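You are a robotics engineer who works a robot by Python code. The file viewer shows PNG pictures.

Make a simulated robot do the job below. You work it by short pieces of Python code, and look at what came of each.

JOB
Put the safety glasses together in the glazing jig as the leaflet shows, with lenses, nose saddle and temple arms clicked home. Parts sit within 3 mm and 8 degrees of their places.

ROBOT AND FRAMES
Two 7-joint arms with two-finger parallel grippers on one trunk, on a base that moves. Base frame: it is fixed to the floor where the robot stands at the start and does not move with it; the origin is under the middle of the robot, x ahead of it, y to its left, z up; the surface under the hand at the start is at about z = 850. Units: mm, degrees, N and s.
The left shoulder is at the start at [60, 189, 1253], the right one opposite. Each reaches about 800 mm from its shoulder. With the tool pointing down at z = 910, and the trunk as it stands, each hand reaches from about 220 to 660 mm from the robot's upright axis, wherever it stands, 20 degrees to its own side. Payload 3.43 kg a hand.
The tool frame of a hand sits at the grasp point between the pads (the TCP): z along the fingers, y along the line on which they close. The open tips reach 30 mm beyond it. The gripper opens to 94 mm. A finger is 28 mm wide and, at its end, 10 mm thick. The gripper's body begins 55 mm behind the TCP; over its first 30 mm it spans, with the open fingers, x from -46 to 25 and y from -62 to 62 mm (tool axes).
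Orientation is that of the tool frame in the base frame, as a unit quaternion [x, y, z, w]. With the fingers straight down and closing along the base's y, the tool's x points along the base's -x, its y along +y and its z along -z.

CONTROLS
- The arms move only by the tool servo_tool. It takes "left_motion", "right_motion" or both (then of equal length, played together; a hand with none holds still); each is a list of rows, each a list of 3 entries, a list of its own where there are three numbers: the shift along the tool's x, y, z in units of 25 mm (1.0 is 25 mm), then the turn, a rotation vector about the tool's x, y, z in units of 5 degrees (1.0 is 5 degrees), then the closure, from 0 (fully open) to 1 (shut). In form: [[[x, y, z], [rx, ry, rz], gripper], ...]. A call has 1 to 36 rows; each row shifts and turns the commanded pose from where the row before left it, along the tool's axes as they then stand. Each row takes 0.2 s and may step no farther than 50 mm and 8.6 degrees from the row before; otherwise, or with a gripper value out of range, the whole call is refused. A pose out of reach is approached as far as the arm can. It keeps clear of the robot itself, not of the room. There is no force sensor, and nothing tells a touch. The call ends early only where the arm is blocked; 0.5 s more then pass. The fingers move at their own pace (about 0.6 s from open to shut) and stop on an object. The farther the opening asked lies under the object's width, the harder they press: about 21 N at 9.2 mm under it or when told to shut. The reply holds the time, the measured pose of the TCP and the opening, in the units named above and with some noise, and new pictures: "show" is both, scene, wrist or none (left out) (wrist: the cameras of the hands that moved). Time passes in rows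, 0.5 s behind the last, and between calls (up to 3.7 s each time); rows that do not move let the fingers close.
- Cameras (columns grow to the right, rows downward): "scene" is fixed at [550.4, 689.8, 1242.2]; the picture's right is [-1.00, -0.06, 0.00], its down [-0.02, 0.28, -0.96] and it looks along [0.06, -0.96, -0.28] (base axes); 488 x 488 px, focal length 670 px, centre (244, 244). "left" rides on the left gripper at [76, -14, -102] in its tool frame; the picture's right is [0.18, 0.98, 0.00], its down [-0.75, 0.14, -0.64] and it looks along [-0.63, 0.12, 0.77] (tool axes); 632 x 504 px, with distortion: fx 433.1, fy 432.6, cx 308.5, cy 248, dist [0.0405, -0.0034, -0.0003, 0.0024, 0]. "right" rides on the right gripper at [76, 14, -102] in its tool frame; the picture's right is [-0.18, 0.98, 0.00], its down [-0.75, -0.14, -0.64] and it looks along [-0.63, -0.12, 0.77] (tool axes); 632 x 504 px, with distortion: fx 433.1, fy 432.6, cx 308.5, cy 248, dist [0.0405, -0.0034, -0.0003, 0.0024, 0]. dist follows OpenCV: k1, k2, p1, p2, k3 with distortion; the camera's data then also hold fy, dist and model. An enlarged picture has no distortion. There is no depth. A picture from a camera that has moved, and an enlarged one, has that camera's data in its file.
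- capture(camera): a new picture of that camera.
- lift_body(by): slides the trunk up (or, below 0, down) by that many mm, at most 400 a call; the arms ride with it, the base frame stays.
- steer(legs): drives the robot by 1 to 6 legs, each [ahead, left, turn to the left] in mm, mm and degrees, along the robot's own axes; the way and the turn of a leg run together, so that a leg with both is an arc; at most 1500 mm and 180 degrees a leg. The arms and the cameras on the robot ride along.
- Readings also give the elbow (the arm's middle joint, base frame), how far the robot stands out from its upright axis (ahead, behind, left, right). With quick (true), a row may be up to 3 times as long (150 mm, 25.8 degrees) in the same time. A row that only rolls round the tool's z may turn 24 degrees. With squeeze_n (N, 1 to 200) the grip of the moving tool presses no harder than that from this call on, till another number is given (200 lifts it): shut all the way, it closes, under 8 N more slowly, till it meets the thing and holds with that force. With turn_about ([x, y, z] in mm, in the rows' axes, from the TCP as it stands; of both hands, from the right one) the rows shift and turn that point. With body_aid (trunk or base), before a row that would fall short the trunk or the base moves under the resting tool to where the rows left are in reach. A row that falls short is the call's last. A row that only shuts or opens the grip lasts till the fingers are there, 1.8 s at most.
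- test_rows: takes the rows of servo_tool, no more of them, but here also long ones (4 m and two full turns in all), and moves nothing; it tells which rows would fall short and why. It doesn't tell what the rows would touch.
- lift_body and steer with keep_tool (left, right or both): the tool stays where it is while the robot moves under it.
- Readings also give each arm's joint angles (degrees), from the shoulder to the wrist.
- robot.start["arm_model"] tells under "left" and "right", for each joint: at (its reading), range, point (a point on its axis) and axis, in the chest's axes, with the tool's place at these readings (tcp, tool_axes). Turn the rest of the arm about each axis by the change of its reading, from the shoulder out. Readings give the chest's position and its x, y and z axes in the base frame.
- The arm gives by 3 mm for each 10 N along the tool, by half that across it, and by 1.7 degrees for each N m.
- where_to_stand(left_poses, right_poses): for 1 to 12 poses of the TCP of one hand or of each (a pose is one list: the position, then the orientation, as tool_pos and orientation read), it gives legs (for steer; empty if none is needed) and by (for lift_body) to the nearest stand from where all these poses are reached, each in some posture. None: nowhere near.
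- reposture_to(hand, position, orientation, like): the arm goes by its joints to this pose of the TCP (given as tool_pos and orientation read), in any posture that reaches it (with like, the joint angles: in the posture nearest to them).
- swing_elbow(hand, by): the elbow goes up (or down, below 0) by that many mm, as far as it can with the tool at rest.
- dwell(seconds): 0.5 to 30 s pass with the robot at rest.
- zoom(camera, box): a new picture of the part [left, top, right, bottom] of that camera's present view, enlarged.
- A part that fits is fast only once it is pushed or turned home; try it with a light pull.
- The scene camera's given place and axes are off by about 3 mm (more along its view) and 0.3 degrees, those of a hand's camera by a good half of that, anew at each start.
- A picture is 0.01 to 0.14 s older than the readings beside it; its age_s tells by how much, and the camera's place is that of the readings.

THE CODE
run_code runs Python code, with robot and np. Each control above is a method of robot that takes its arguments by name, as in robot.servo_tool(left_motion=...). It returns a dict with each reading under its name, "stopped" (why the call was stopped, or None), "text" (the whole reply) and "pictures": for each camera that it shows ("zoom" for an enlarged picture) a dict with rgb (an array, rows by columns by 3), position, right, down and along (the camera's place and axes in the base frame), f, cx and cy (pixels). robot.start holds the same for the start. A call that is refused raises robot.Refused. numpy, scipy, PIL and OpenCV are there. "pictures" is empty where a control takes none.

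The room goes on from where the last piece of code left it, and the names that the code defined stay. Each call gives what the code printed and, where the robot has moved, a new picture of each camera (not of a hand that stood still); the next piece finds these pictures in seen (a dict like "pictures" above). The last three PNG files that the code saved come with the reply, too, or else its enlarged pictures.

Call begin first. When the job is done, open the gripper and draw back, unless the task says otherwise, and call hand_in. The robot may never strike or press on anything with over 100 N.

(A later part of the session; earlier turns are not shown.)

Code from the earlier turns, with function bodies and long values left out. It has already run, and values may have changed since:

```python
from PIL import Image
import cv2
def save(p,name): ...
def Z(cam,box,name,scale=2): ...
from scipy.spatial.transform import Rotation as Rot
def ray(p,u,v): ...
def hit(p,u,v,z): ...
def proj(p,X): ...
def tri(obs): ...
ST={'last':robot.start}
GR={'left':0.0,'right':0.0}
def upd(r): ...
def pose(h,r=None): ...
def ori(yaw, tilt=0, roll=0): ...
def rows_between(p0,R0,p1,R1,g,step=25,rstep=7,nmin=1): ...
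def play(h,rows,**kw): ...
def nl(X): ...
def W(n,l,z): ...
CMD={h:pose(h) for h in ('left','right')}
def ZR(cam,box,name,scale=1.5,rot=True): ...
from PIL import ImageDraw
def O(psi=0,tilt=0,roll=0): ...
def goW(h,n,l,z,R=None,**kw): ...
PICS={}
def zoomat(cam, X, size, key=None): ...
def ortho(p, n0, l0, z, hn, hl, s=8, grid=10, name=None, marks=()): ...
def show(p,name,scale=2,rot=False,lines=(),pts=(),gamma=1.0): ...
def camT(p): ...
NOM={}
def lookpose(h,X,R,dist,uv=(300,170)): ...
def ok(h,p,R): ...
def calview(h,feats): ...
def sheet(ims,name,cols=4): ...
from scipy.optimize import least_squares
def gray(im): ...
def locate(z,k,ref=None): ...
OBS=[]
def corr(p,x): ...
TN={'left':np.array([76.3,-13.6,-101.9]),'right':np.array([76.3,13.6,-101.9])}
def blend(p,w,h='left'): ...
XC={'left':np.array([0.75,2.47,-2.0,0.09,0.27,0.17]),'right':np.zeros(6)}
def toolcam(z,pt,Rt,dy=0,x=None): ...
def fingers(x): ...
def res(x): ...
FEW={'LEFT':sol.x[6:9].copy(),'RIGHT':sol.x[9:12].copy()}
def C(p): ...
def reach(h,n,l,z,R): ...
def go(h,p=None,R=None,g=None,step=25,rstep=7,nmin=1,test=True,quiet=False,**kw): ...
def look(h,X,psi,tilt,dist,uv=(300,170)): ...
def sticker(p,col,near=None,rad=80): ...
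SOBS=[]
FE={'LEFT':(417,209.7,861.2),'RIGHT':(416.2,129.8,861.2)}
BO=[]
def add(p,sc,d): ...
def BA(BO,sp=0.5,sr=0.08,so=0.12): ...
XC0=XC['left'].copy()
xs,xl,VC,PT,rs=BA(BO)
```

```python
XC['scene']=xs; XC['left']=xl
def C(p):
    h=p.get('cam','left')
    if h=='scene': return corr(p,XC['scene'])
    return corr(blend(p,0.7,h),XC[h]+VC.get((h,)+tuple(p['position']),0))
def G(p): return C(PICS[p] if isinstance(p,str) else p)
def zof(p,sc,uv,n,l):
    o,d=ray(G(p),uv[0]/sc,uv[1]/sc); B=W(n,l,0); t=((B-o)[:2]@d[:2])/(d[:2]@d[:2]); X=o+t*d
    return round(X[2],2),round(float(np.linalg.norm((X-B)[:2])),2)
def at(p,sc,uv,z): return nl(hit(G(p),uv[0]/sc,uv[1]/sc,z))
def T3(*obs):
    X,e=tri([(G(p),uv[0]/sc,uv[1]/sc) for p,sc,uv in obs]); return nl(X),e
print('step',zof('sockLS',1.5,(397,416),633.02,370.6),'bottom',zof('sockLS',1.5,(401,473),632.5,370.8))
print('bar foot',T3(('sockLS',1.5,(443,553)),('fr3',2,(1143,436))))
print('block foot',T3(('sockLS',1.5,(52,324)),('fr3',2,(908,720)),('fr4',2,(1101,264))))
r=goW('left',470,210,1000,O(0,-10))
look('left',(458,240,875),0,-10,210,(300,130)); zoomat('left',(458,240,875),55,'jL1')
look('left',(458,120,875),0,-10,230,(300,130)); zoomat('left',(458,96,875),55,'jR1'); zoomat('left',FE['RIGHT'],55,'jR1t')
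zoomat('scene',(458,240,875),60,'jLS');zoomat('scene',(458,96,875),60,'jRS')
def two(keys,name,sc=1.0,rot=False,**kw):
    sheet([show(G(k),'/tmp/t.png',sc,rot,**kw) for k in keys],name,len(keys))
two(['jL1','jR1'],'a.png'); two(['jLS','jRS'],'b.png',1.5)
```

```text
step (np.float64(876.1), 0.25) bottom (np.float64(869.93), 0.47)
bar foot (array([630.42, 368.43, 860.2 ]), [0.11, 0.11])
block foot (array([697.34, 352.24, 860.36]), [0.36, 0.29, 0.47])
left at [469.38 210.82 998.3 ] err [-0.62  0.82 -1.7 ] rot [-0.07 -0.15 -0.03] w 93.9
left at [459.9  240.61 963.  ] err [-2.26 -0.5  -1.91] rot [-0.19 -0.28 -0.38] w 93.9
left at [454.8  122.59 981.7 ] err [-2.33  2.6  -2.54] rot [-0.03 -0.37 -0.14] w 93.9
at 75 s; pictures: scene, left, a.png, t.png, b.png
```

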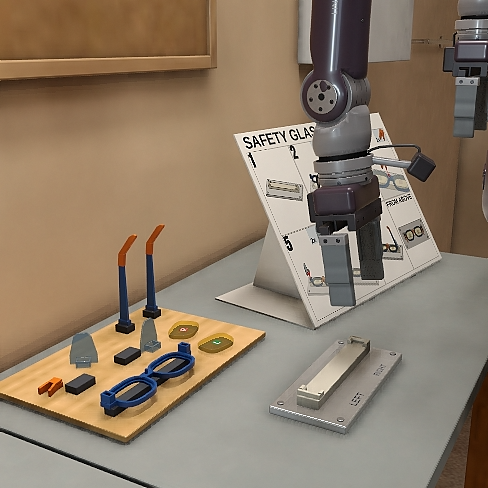

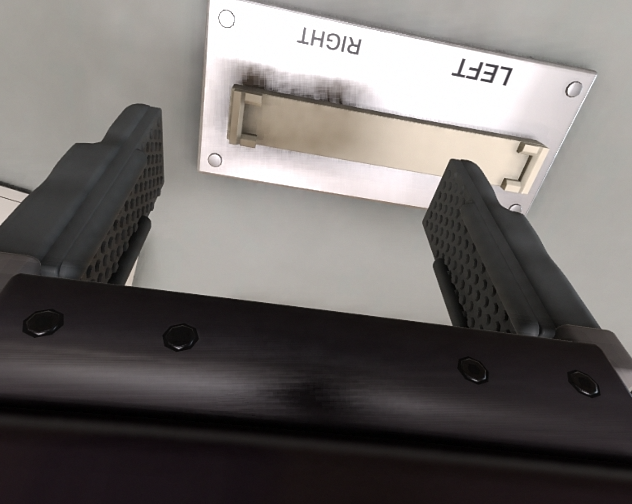

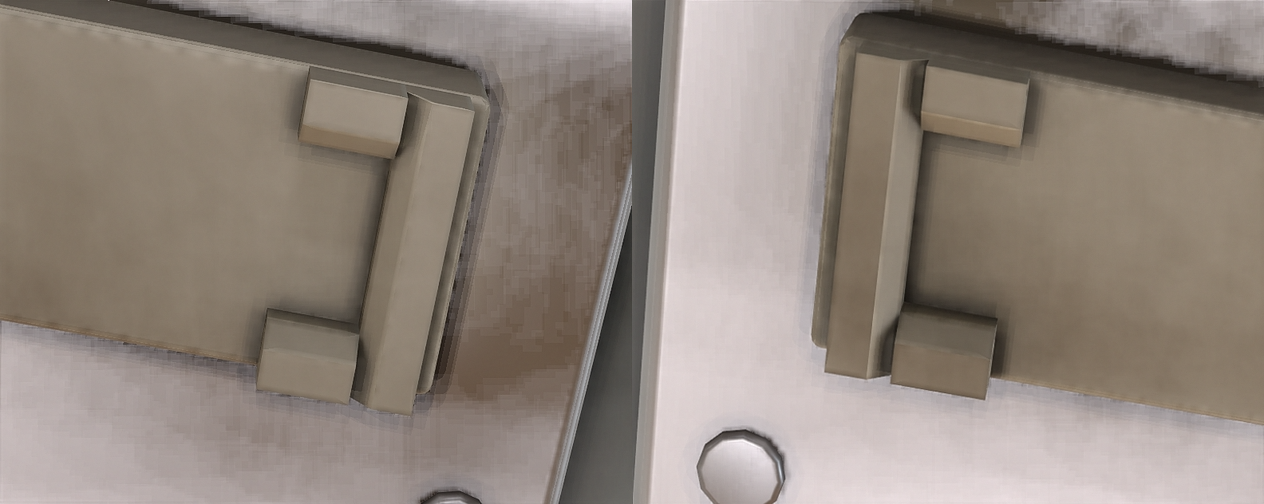

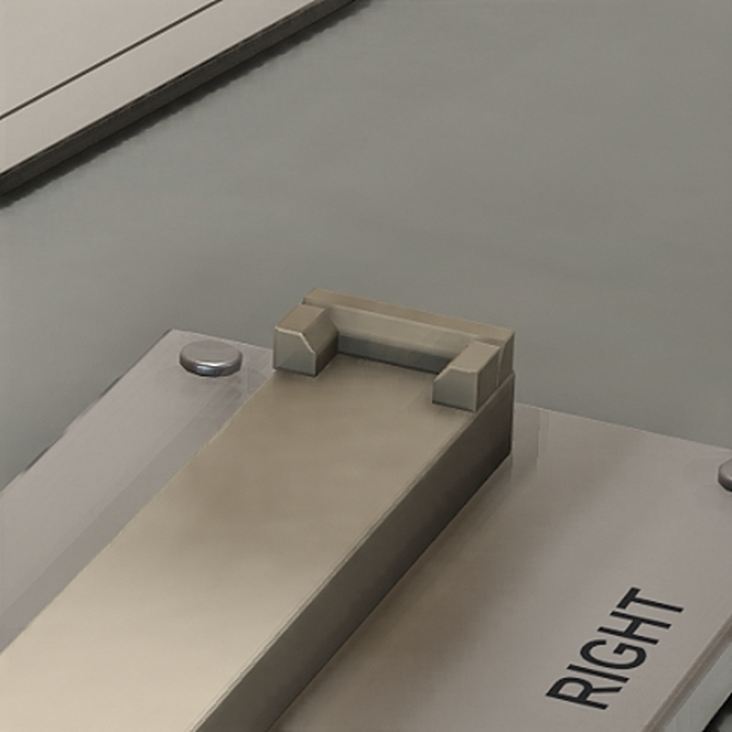

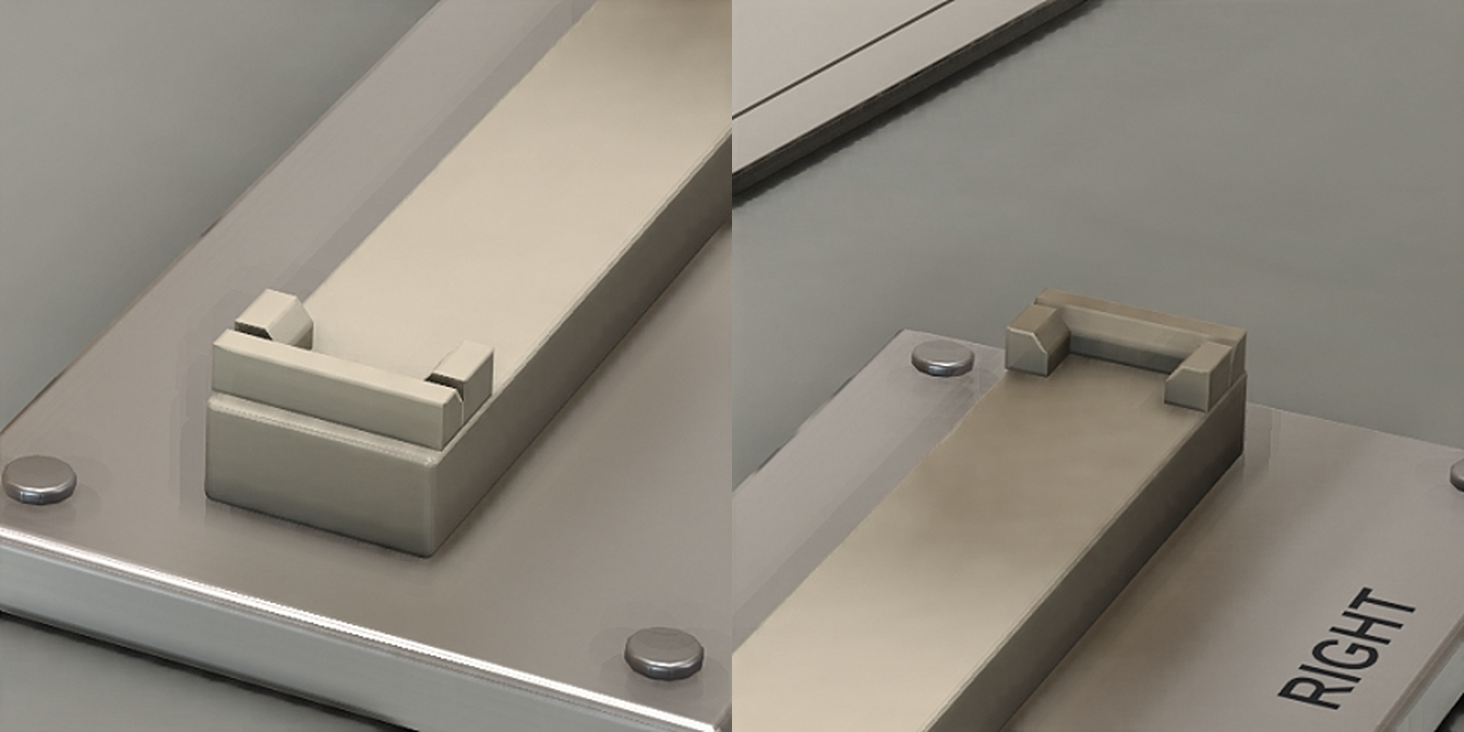

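```python
_show=show
def show(p,name=None,scale=2,rot=False,lines=(),pts=(),gamma=1.0,lines2=()):
    a=np.asarray(p['rgb']).astype(np.float32)
    if gamma!=1: a=255*(a/255)**gamma
    im=Image.fromarray(a.astype(np.uint8)); im=im.resize((int(im.width*scale),int(im.height*scale)),Image.LANCZOS)
    d=ImageDraw.Draw(im)
    for L_,col in ((lines,(255,0,255)),(lines2,(0,255,0))):
        for ln in L_:
            uv=proj(p,[W(*x) for x in ln])*scale; d.line([tuple(x) for x in uv],fill=col,width=1)
    for x in pts:
        u,v=proj(p,W(*x))[0]*scale; d.ellipse([u-3,v-3,u+3,v+3],outline=(255,0,0))
    if rot: im=im.rotate(180)
    if name: im.save(name)
    return im
def two(keys,name,sc=1.0,rot=False,**kw): sheet([show(G(k),None,sc,rot,**kw) for k in keys],name,len(keys))
add('jL1',1,dict(jLwn=(474,110),jLwf=(411,414),jLno=(310,80),jLnc=(303,124),jLfo=(256,389),jLfc=(261,347)))
add('jLS',1.5,dict(jLwn=(443,402),jLwf=(213,343),jLno=(493,347),jLnc=(465,340),jLfo=(270,289),jLfc=(298,296)))
add('jR1',1,dict(jRwn=(226,55),jRwf=(194,372),jRno=(396,80),jRnc=(392,127),jRnb=(388,146),jRfo=(354,399),jRfc=(360,355),jRff=(364,317)))
add('jRS',1.5,dict(jRwn=(515,330),jRwf=(317,288),jRno=(476,373),jRnc=(449,367),jRnb=(433,380),jRfo=(274,326),jRfc=(301,332),jRff=(316,376)))
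uv,cc,X=locate(PICS['jR1t'],'RIGHT'); print(cc); add('jR1t',1,dict(RIGHT=uv))
# jig1 picture was shown turned by 180 deg at 2x
f=lambda u,v:(1264-u,1008-v)
add('jig1',2,dict(jLwn=f(122,625),jLwf=f(177,479),jRwn=f(1153,826)))
for k in ('LEFT',):
    uv,cc,X=locate(PICS['jig1'],k); print(cc); add('jig1',1,{k:uv})
xs,xl,VC,PT,rs=BA(BO); XC['scene']=xs; XC['left']=xl
print(xs,xl,np.sqrt((rs**2).mean()),np.abs(rs).max())
for k,v in PT.items(): print(k,v)
FC=np.mean([PT[k] for k in PT if k[0] in 'LR' and len(k)==3],0); d=np.mean([PT[k] for k in PT if k[0]=='L' and len(k)==3],0)-FC
FA=-np.degrees(np.arctan2(d[0],d[1])); print('frame',FC,FA)
ortho(G('fr2'),632,296,876,27,78,s=9,name='a.png',grid=5);
```

```text
0.998820999694198
0.9938023413410474
[ 1.83  3.35  3.39  0.09 -0.13 -0.1 ] [ 0.31  2.59 -0.66  0.13  0.29  0.11] 0.14339080514869712 0.5483325530931386
LEFT [416.88 209.62 861.84]
Lfm [645.83 361.34 884.85]
Lfp [645.68 370.4  885.29]
Lnm [633.09 360.95 884.35]
Lnp [632.93 370.39 885.15]
RIGHT [415.99 129.86 862.01]
Rfm [642.8  220.37 885.46]
Rfp [642.57 229.29 885.72]
Rnm [629.73 220.74 885.57]
Rnp [629.52 229.48 885.8 ]
g [626.24 163.32 865.  ]
jLfc [467.43 237.48 878.69]
jLfo [470.85 237.58 878.78]
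jLnc [448.47 237.87 878.77]
jLno [445.14 237.89 878.79]
jLwf [471.07 251.14 878.76]
jLwn [445.15 251.26 878.88]
jRfc [465.76 101.2  879.31]
jRff [463.9  100.93 873.85]
jRfo [469.41 101.13 879.33]
jRnb [448.95 101.28 876.79]
jRnc [446.95 101.49 879.02]
jRno [443.45 101.37 878.93]
jRwf [469.08  87.7  879.28]
jRwn [443.52  87.88 879.29]
peg [641.74 295.27 881.31]
r [687.2  149.72 865.11]
frame [637.77 295.37 885.27] -1.3136068475572584
at 75 s; pictures: a.png
```

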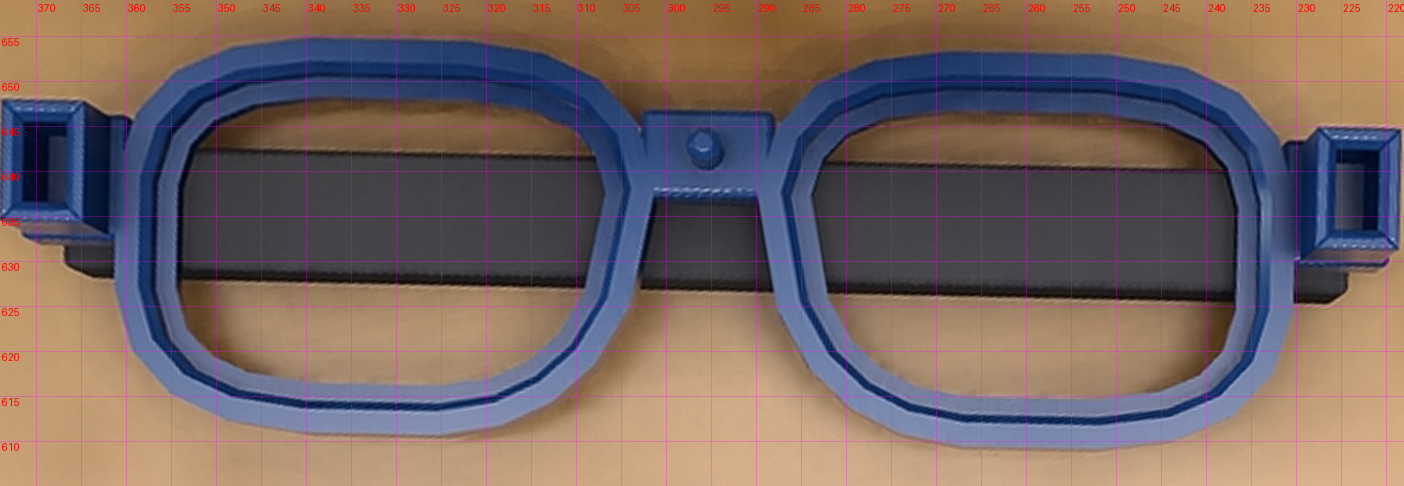

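```python
JC=np.array([457.2,169.5,873.8]); JA=-0.67
TIP=28.7
def rot2(a,v):
    c,s=np.cos(np.radians(a)),np.sin(np.radians(a)); v=np.array(v,float)
    return np.array([c*v[0]-s*v[1],s*v[0]+c*v[1],v[2] if len(v)>2 else 0])
def est(h='left'):
    c=dict(robot.capture(camera=h)['pictures'][h]); c['tool']=pose(h); cc,Rc=camT(c); Rt=Rc*NOM[h][1].inv()
    p=0.3*(cc-Rt.apply(TN[h]))+0.7*c['tool'][0]
    return p,Rt
def fine(h,X,R,it=1,**kw):
    # X in n,l,z : measured pose wanted
    p=W(*X)
    pe,Re=est(h)
    go(h,p+(CMD[h][0]-pe if np.linalg.norm(p-pe)<60 else 0),R if np.linalg.norm(p-pe)>=60 else R*Re.inv()*CMD[h][1],quiet=True,**kw)
    for i in range(it):
        pe,Re=est(h)
        go(h,CMD[h][0]+(p-pe),R*Re.inv()*CMD[h][1],quiet=True,nmin=2)
    pe,Re=est(h); print('fine',nl(pe),'err',nl(pe-p),'rot',nl((Re*R.inv()).as_rotvec(degrees=True)),'w',ST['last'][h+'_width'])
def rel(h,dn=0,dl=0,dz=0,yaw=0,step=10,rn=0,rl=0,**kw):
    R=Rot.from_rotvec(W(rn,rl,yaw),degrees=True)*CMD[h][1]
    go(h,CMD[h][0]+W(dn,dl,dz),R,step=step,quiet=True,**kw)
    pe,Re=est(h); print('rel ->',nl(pe),'cmd',nl(CMD[h][0]),'w',ST['last'][h+'_width'])
def gw(w): return float(np.clip(1-w/94,0,1))
gp=FC+rot2(FA,(-5.8,-36.5,0)); print(gp)
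r=goW('left',520,200,1010,O(45,0),g=gw(60))
r=goW('left',gp[0],gp[1],990,O(90+FA,0))
fine('left',(gp[0],gp[1],925),O(90+FA))
z=zoomat('left',(gp[0],gp[1],876),90,'t1'); zoomat('scene',(gp[0],gp[1],885),110,'t2'); two(['t1','t2'],'a.png',1.2)
```

```text
[631.13 259.01 885.27]
left at [ 519.1  199.8 1008.4] err [-0.9 -0.2 -1.6] rot [-0.25 -0.04  0.15] w 60.1
left at [631.34 260.31 987.2 ] err [ 0.21  1.29 -2.8 ] rot [-0.38 -0.16  0.07] w 60.1
fine [630.4  258.94 926.42] err [-0.74 -0.08  1.42] rot [ 0.32 -0.13  0.23] w 60.1
at 80 s; pictures: scene, left, a.png
```

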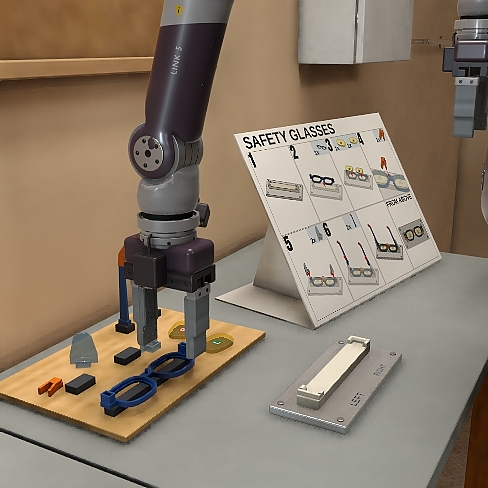

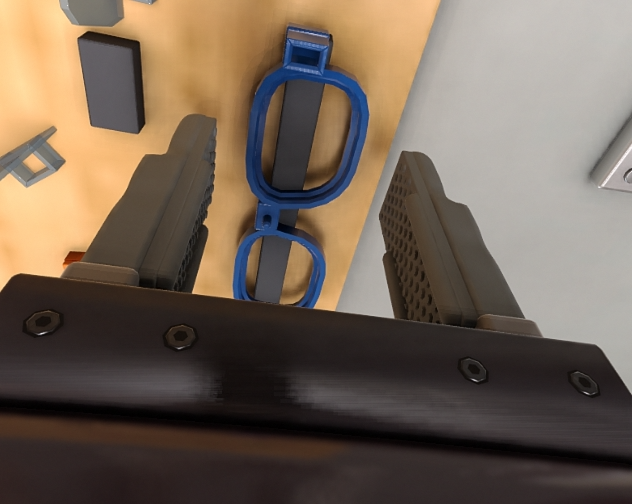

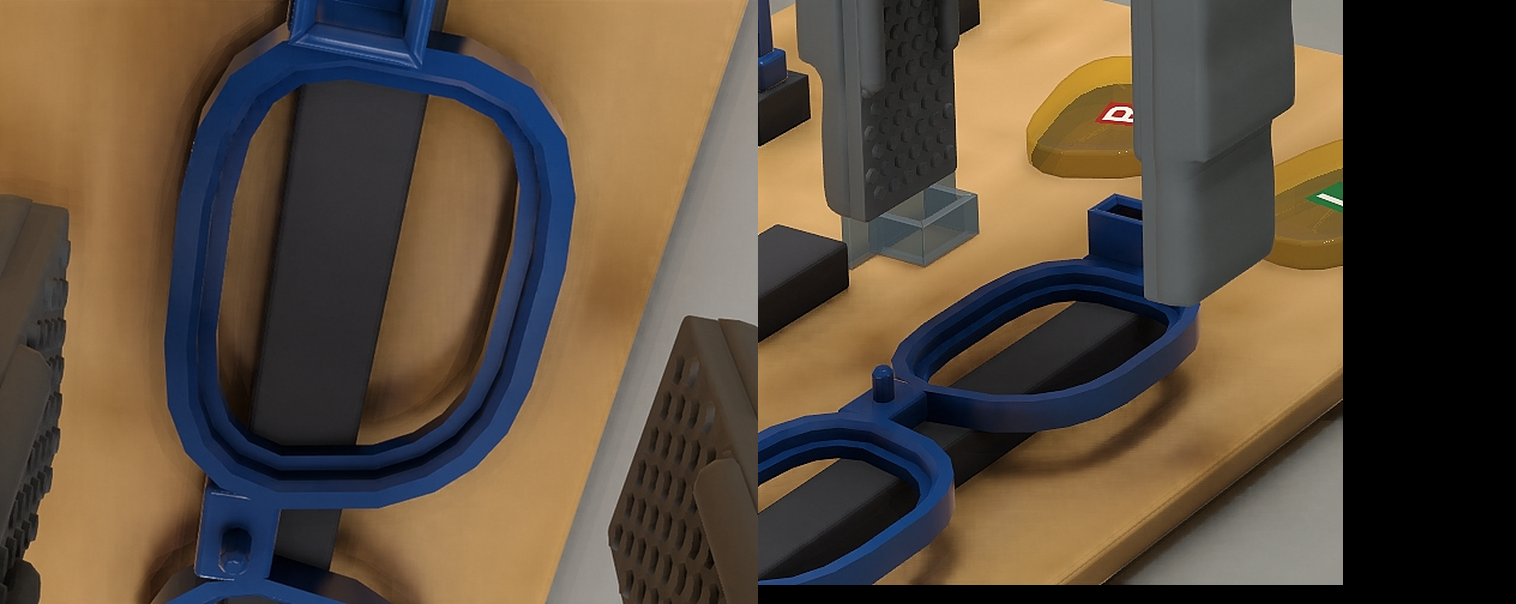

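```python
def fingerlines(w,h='left',pr=None,top=0):
    pt,Rt=pr or est(h)
    return [[nl(pt+Rt.apply(a)) for a in ([13.6,y,top],[13.6,y,TIP],[-13.6,y,TIP],[-13.6,y,top])] for y in (-w/2-0.7,w/2+0.7)]
fine('left',(gp[0],gp[1],895.5),O(90+FA),step=10)
zoomat('scene',(gp[0],gp[1],885),110,'t2'); a=show(G('t2'),None,1.4,lines=fingerlines(60))
r=go('left',g=gw(46),nmin=3)
r=go('left',g=1,nmin=5,squeeze_n=20)
zoomat('scene',(gp[0],gp[1],885),110,'t2'); b=show(G('t2'),None,1.4); sheet([a,b],'a.png',2)
print(nl(est()[0]))
```

```text
fine [630.51 258.27 895.91] err [-0.62 -0.75  0.41] rot [-0.17 -0.09  0.17] w 60.1
left at [631.74 258.5  896.1 ] err [ 0.67  0.15 -1.86] rot [-0.28 -0.16  0.09] w 46.0
left at [631.08 258.75 896.4 ] err [ 0.    0.39 -1.56] rot [-0.18 -0.23  0.15] w 43.3
[631.16 258.89 896.11]
at 85 s; pictures: scene, left, a.png
```

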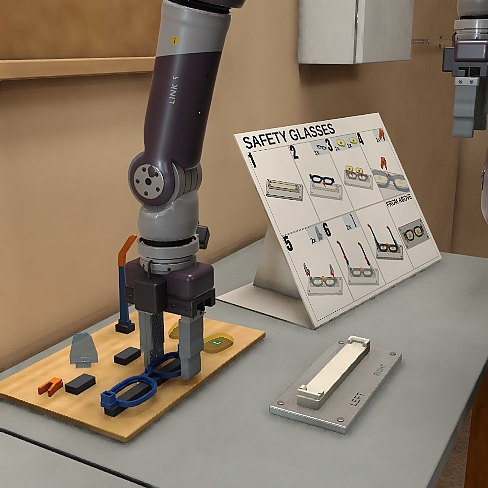

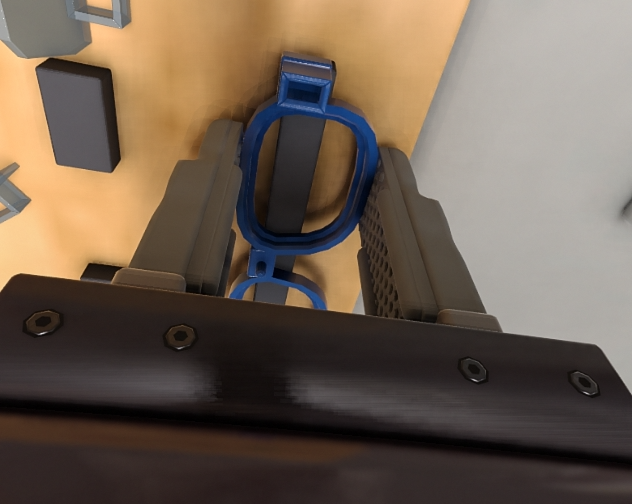

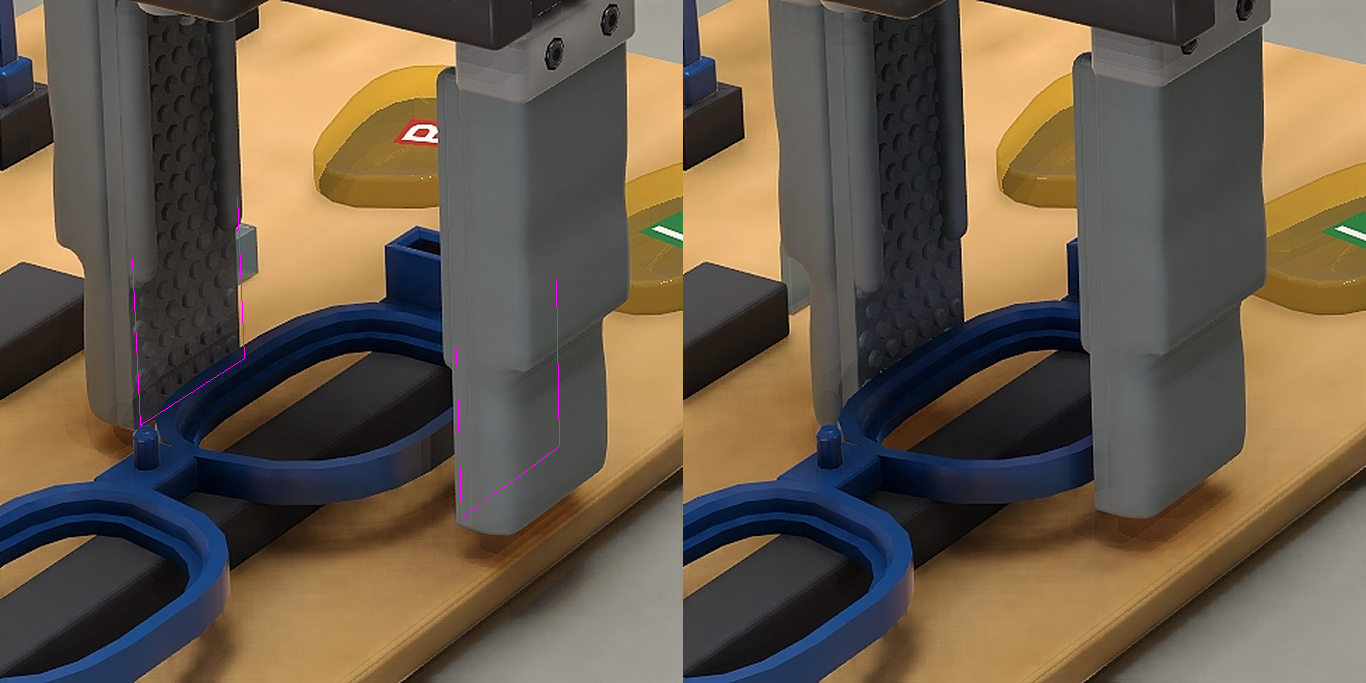

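```python
def box(c,a,ha,hb,z):
    return [np.array([c[0],c[1],0])+rot2(a,(sa*ha,sb*hb,z)) for sa,sb in ((1,1),(1,-1),(-1,-1),(-1,1),(1,1))]
def framelines(c,a,z0):
    out=[]
    for b in (70.5,-70.5):
        cc=np.array([c[0],c[1],0])+rot2(a,(0,b,0)); out.append(box(cc,a,6.5,4.5,z0+15.1))
    out.append(box(np.array([c[0],c[1],0])+rot2(a,(3.95,0,0)),a,1,1,z0+11.2))
    return out
rel('left',dz=25); 
r=go('left',CMD['left'][0]+[0,0,35])
gj=JC+rot2(JA,(-5.8,-36.5,0))
r=goW('left',gj[0],gj[1],945,O(90+JA),step=20)
fine('left',(gj[0],gj[1],909),O(90+JA),step=10)
zb=nl(est()[0])[2]-26
zoomat('scene',(458,240,880),60,'t1');zoomat('scene',(456.4,99,880),60,'t2'); zoomat('left',(456.4,101,880),55,'t3')
two(['t1','t2','t3'],'a.png',1.2,lines=framelines(JC,JA,zb))
```

```text
rel -> [630.98 259.21 921.28] cmd [631.07 258.36 922.96] w 43.3
left at [631.21 258.7  955.6 ] err [ 0.14  0.34 -2.36] rot [-0.18 -0.23  0.15] w 43.3
left at [450.79 132.86 943.1 ] err [-0.19 -0.21 -1.9 ] rot [-0.1   0.06 -0.16] w 43.3
fine [450.2  132.94 909.18] err [-0.77 -0.13  0.18] rot [-0.05  0.03  0.09] w 43.3
at 92 s; pictures: scene, left
```

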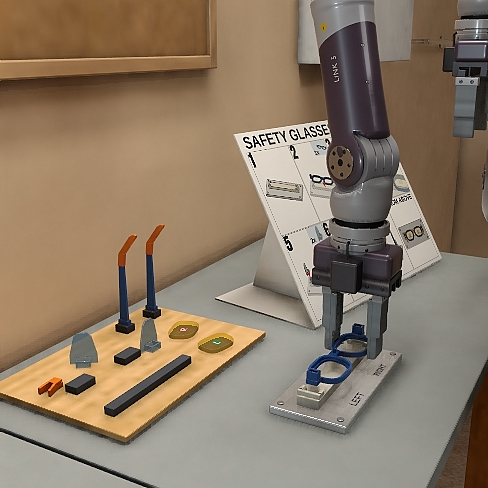

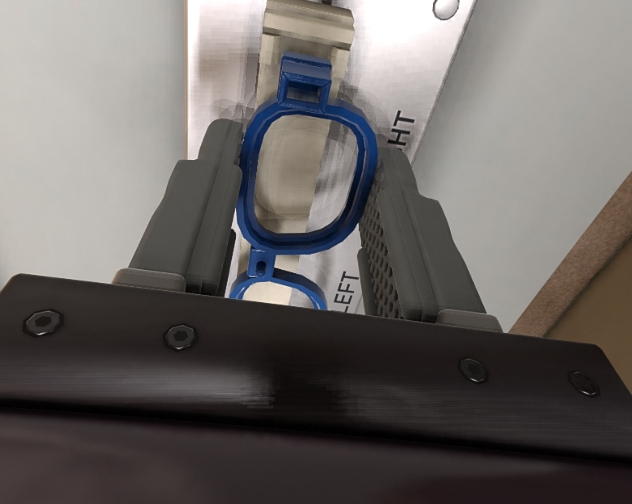

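View /workdir/runs/start0/a.png

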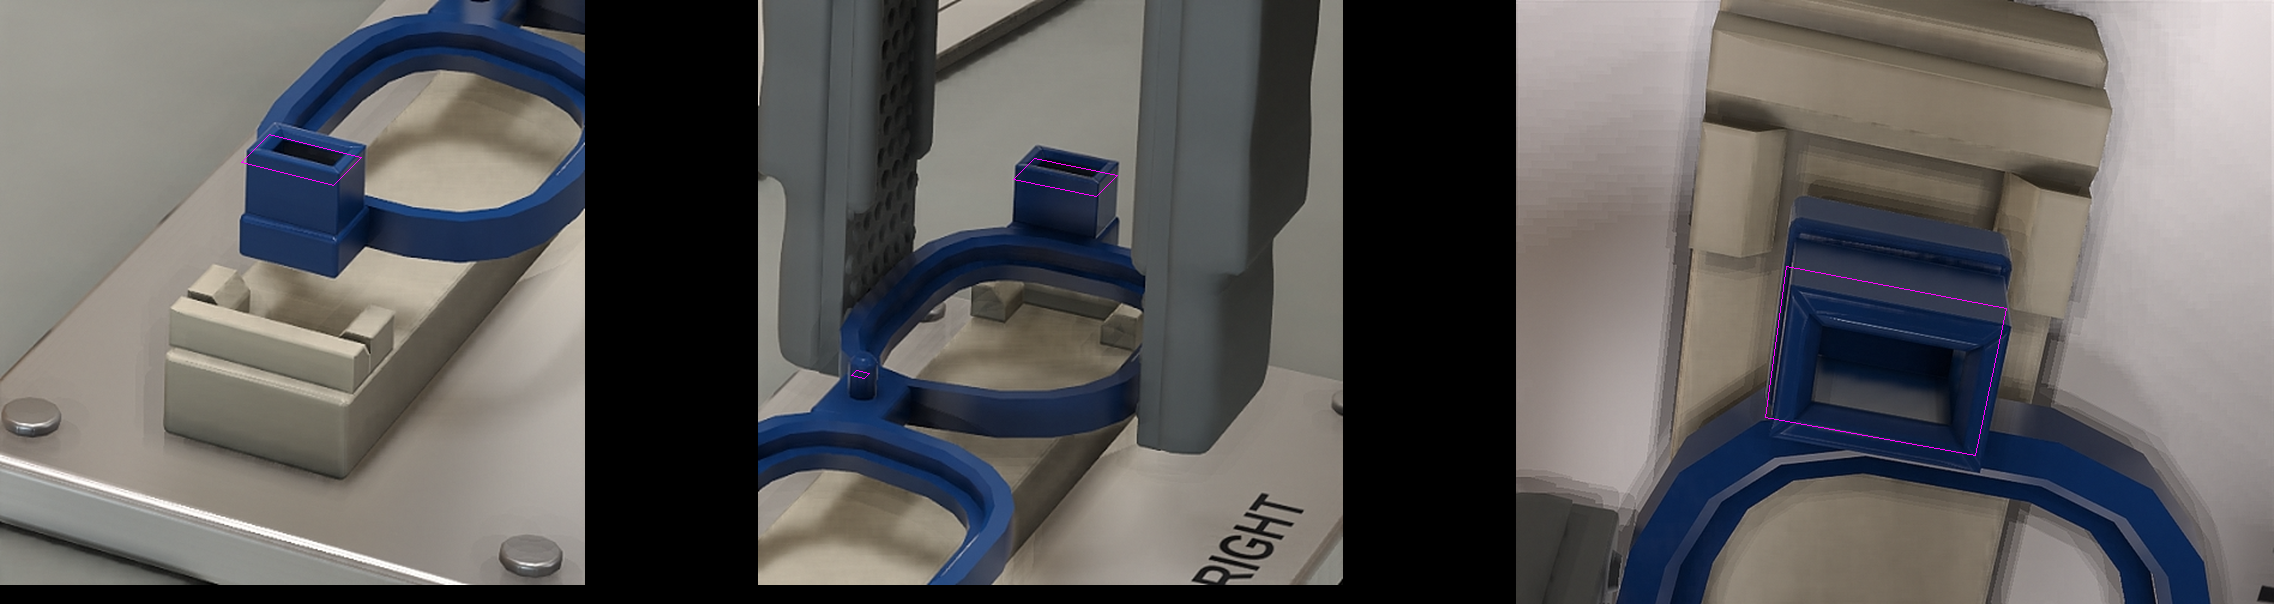

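```python
def register(p,sc,d,sp=0.8,sr=0.1,so=0.12):
    p=PICS[p] if isinstance(p,str) else p
    h=p['cam']; b=blend(p,0.7,h)
    def res(v):
        q=corr(b,XC[h]+v); out=[]
        for k,uv in d.items():
            Xb=W(*PT[k]); out+=list((proj(q,Xb)[0]-np.array(uv)/sc)/q['f']*np.linalg.norm(Xb-q['position'])/so)
        return np.r_[out,v/[sp,sp,sp,sr,sr,sr]]
    s=least_squares(res,np.zeros(6)); VC[(h,)+tuple(p['position'])]=s.x
    print('reg',s.x,'res',(s.fun[:-6]*so).round(2))
register('t3',1.2,dict(jRfo=(175,249),jRfc=(227,257),jRno=(556,317),jRwn=(594,97),jRwf=(199,24)))
o=[T3(('t2',1.2,a),('t3',1.2,b)) for a,b in [((256,168),(255,436)),((340,181),(463,472)),((360,163),(494,327)),((278,146),(274,287))]]
for x in o: print(x)
m=np.mean([x[0] for x in o],0); print(m,'wanted',JC+rot2(JA,(0,-70.5,0)))
print(np.mean([at('t1',1.2,uv,m[2]) for uv in [(247,150),(337,172),(366,146),(276,123)]],0),'wanted',JC+rot2(JA,(0,70.5,0)))
```

```text
reg [-0.07  0.55  1.02 -0.01 -0.09  0.15] res [-0.17 -0.25  0.02 -0.06 -0.25 -0.2   0.36  0.46  0.02  0.04]
(array([462.49, 104.53, 900.55]), [0.09, 0.09])
(array([449.74, 104.35, 901.09]), [0.08, 0.08])
(array([449.61,  95.74, 900.74]), [0.08, 0.08])
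(array([462.39,  95.65, 900.79]), [0.04, 0.04])
[456.06 100.07 900.79] wanted [456.38  99.   873.8 ]
[456.99 241.04 900.79] wanted [458.02 240.   873.8 ]
at 92 s; pictures: none, as the robot has not moved
```

```python
rel('left',dn=0.5,dl=-1.0,dz=-5,yaw=-0.28,step=2)
zoomat('scene',(458,240,880),60,'t1');zoomat('scene',(452,120,880),70,'t2')
fl=fingerlines(43.3)
two(['t1','t2'],'a.png',1.5,lines=framelines(JC,JA,880.7)+fl)
```

```text
rel -> [451.68 131.97 905.24] cmd [451.08 132.02 907.02] w 43.3
at 93 s; pictures: scene, left, a.png
```

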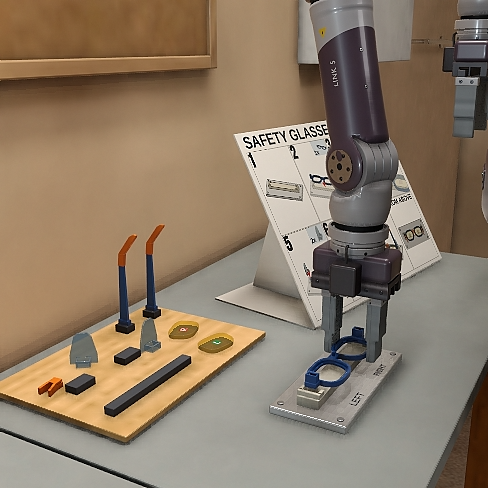

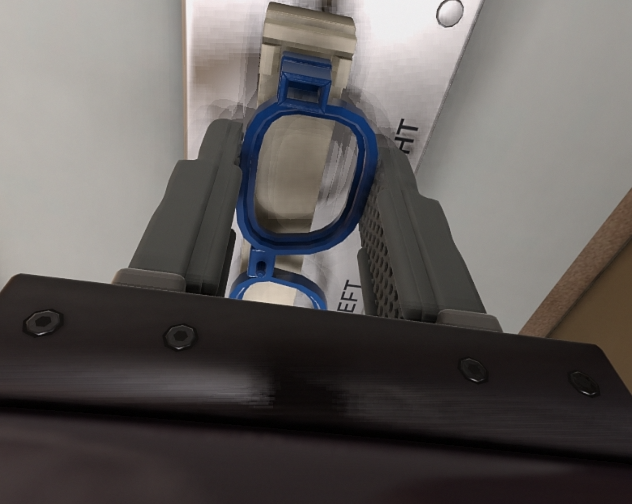

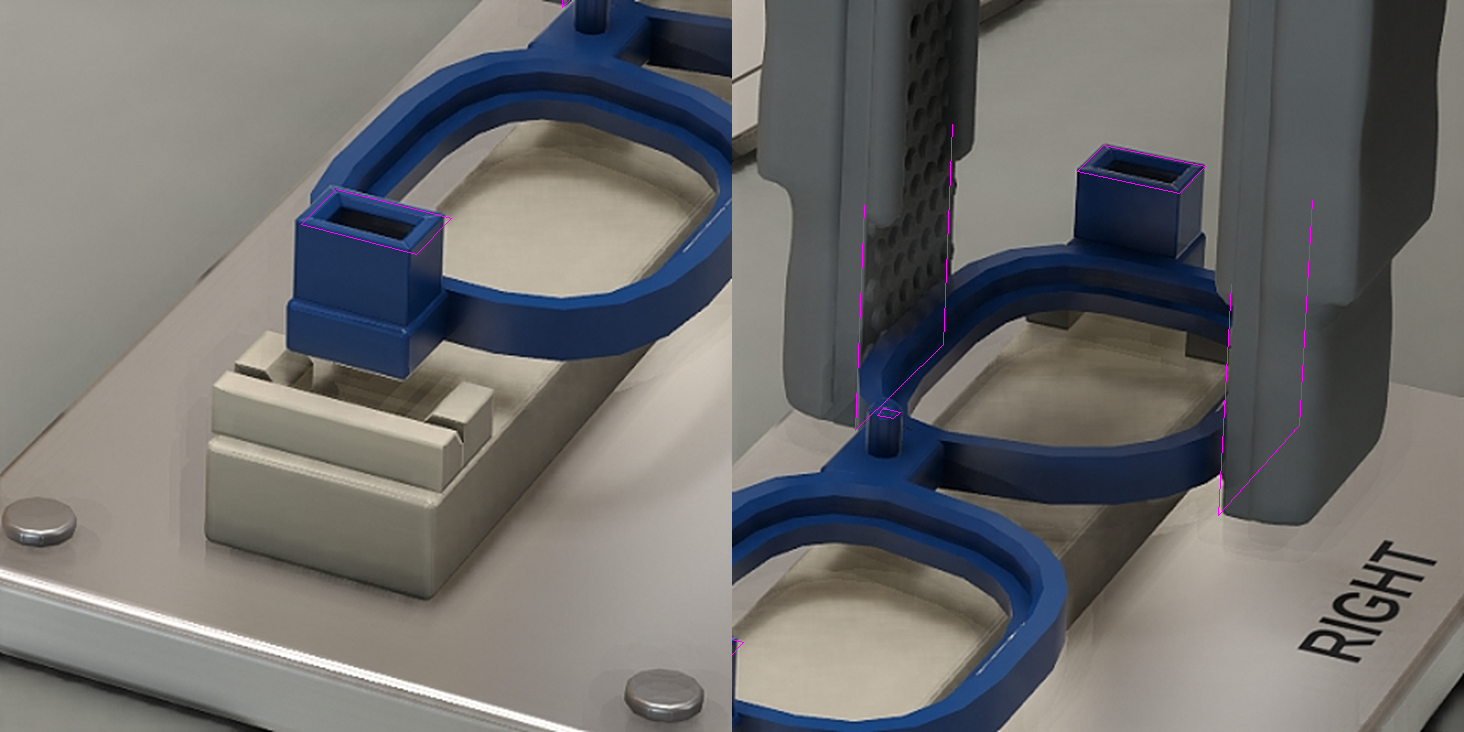

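```python
rel('left',dn=-0.1,dz=-4,yaw=0.18,step=1.5)
rel('left',dz=-3.6,step=1.2)
zoomat('scene',(458,240,880),60,'t1');zoomat('left',(456.4,101,880),55,'t3')
two(['t1','t3'],'a.png',1.3,lines=framelines(JC,JA,873.8))
```

```text
rel -> [451.83 131.63 901.03] cmd [450.98 132.02 903.02] w 43.3
rel -> [451.15 132.07 897.91] cmd [450.98 132.02 899.42] w 43.3
at 95 s; pictures: scene, left, a.png
```

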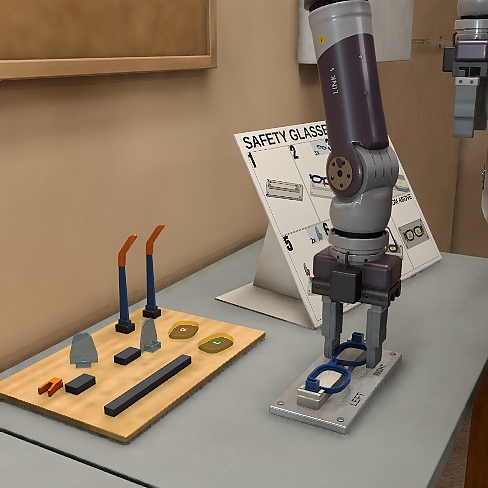

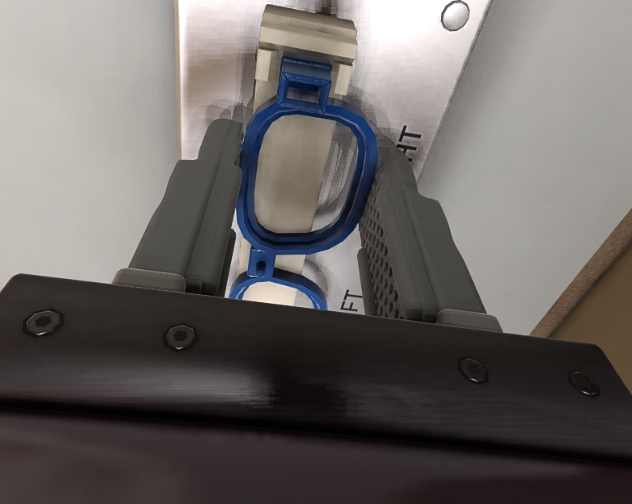

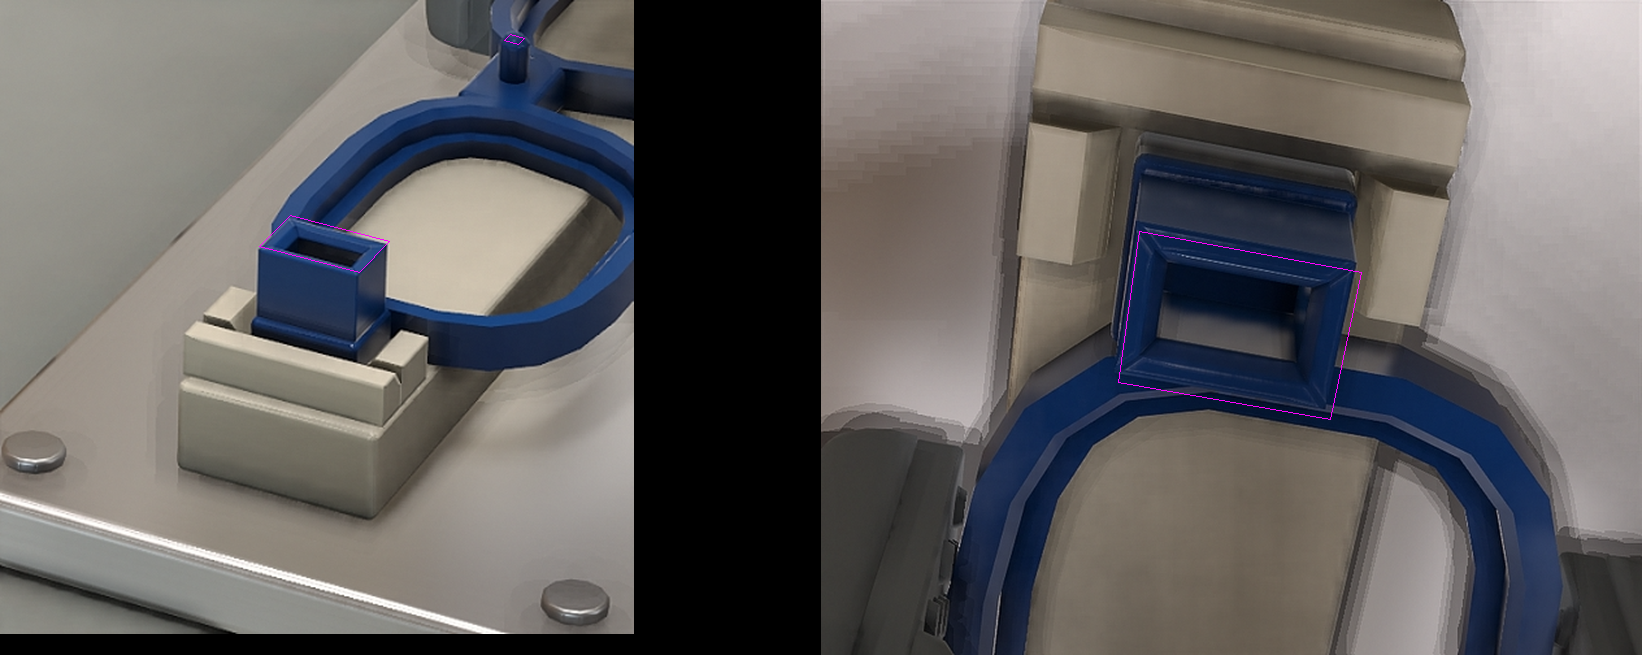

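```python
r=go('left',g=gw(50),nmin=3); r=go('left',g=gw(62),nmin=2)
rel('left',dz=50,step=12)
r=goW('left',470,170,990,O(0,-15),g=0)
look('left',(452,170,878),0,-20,235,(300,130)); zoomat('left',(452,170,878),175,'fj1'); 
for k in ('LEFT','RIGHT'):
    z=zoomat('left',FE[k],55,'fj1'+k)
d={}
for k in ('LEFT','RIGHT'):
    z=PICS['fj1'+k]; uv,cc,X=locate(z,k); print(cc); d[k]=proj(G('fj1'),hit(G(z),*uv,861.9))[0]
register('fj1',1,d)
ortho(G('fj1'),452,169.5,879.9,27,80,s=9,name='a.png',grid=5)
zoomat('scene',(452,206,878),70,'rimLS'); zoomat('scene',(452,133,878),70,'rimRS'); two(['rimLS','rimRS'],'b.png',1.6,lines=framelines(JC,JA,873.8))
```

```text
left at [451.8  132.12 897.3 ] err [ 0.82  0.1  -2.12] rot [-0.08 -0.02 -0.28] w 50.0
left at [451.31 132.44 897.2 ] err [ 0.34  0.42 -2.22] rot [-0.08 -0.02 -0.28] w 62.0
rel -> [451.35 132.55 947.06] cmd [450.98 132.02 949.42] w 62.0
left at [470.66 170.7  988.1 ] err [ 0.66  0.7  -1.9 ] rot [-0.06  0.17  0.08] w 94.0
left at [471.02 169.44 988.2 ] err [ 1.31 -0.28 -2.51] rot [-0.07 -0.07 -0.1 ] w 94.0
0.9990916598069977
0.9989104283267286
reg [ 0.58 -0.84 -0.13  0.06  0.04  0.01] res [-0.01 -0.01  0.02 -0.  ]
at 103 s; pictures: scene, left, a.png, b.png
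```

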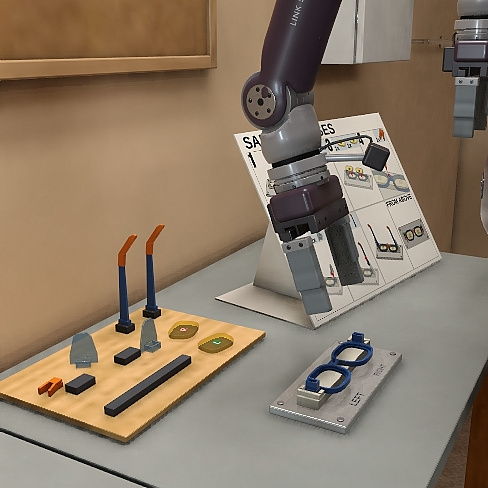

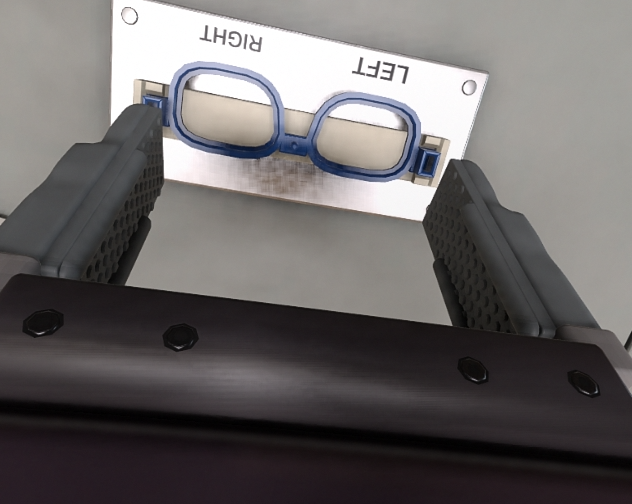

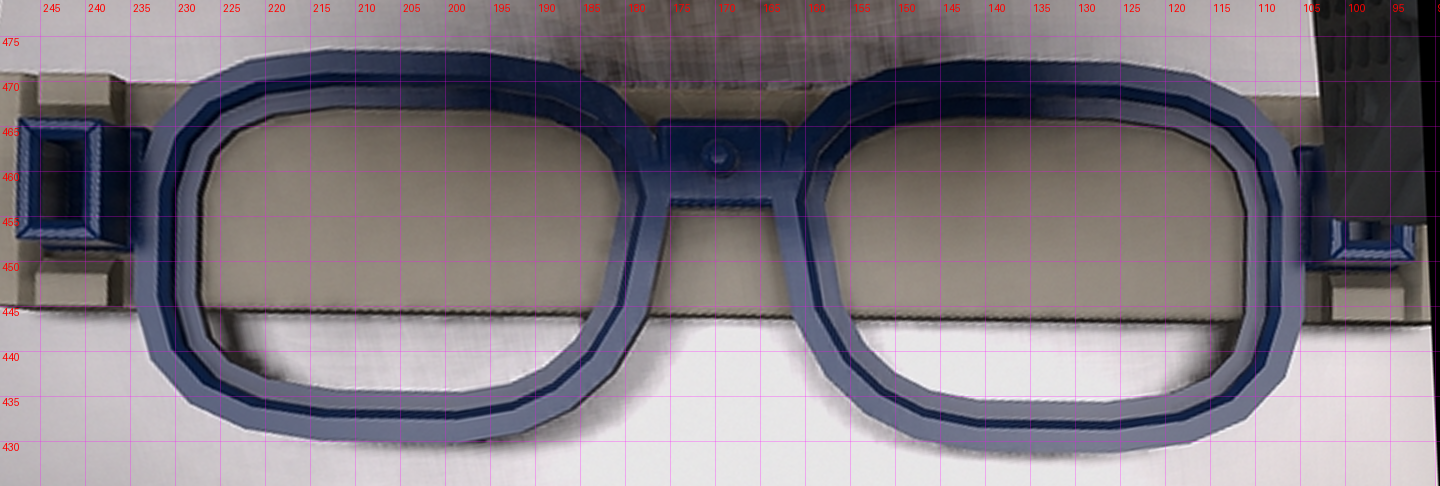

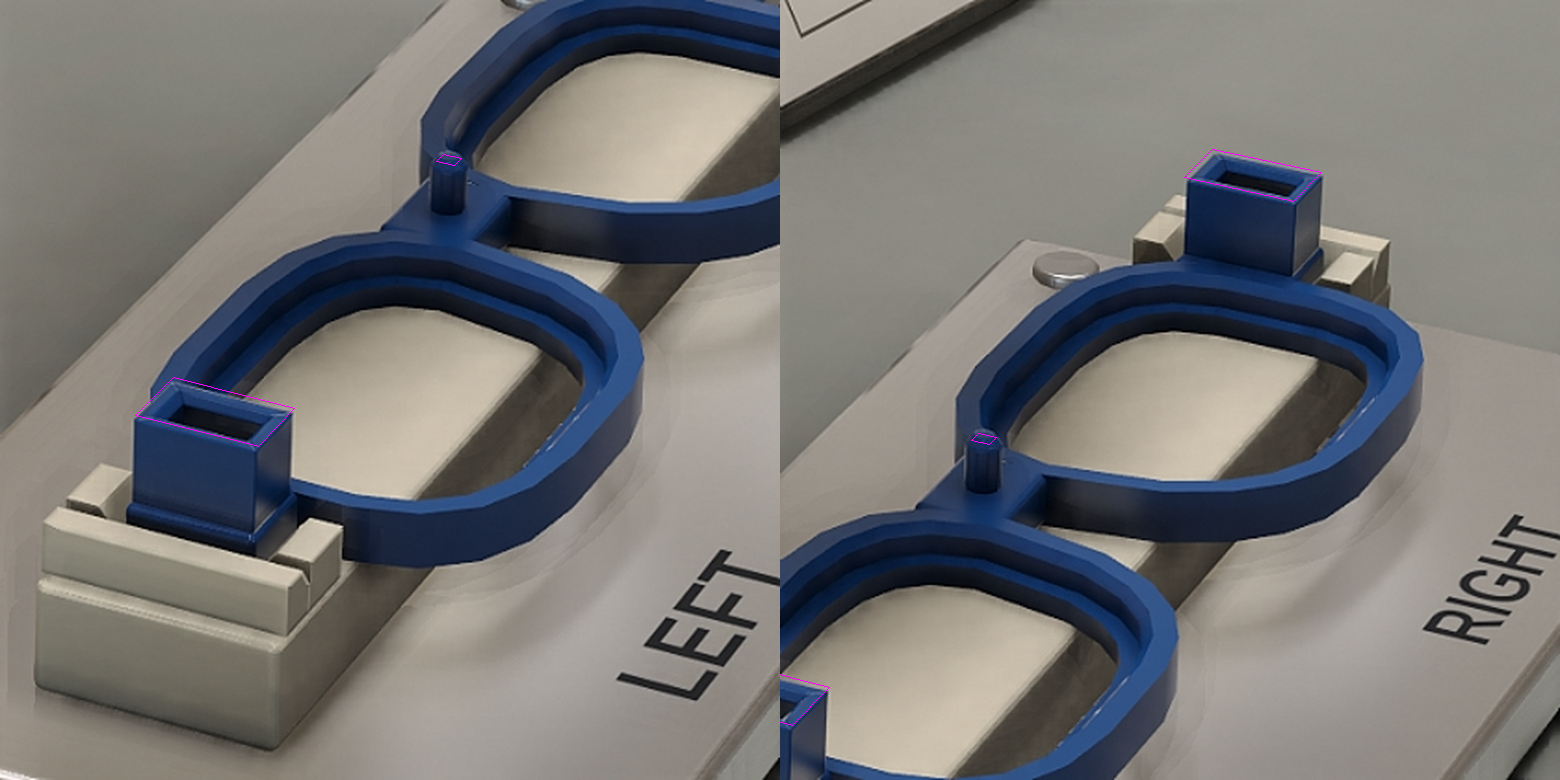

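```python
r=goW('left',560,170,1030,O(0,10))
look('left',(760,150,930),0,25,330,(300,170)); zoomat('left',(760,150,930),210,'arm1')
zoomat('scene',(760,150,930),170,'armS')
show(G('arm1'),'a.png',2); show(G('armS'),'b.png',2.2);
```

```text
left at [ 560.4   169.19 1029.3 ] err [ 0.4  -0.81 -0.7 ] rot [-0.15 -0.02  0.18] w 94.0
left at [ 603.19  140.37 1059.2 ] err [-0.07  0.52 -1.77] rot [-0.06  0.02  0.13] w 94.0
at 105 s; pictures: scene, left, a.png, b.png
```

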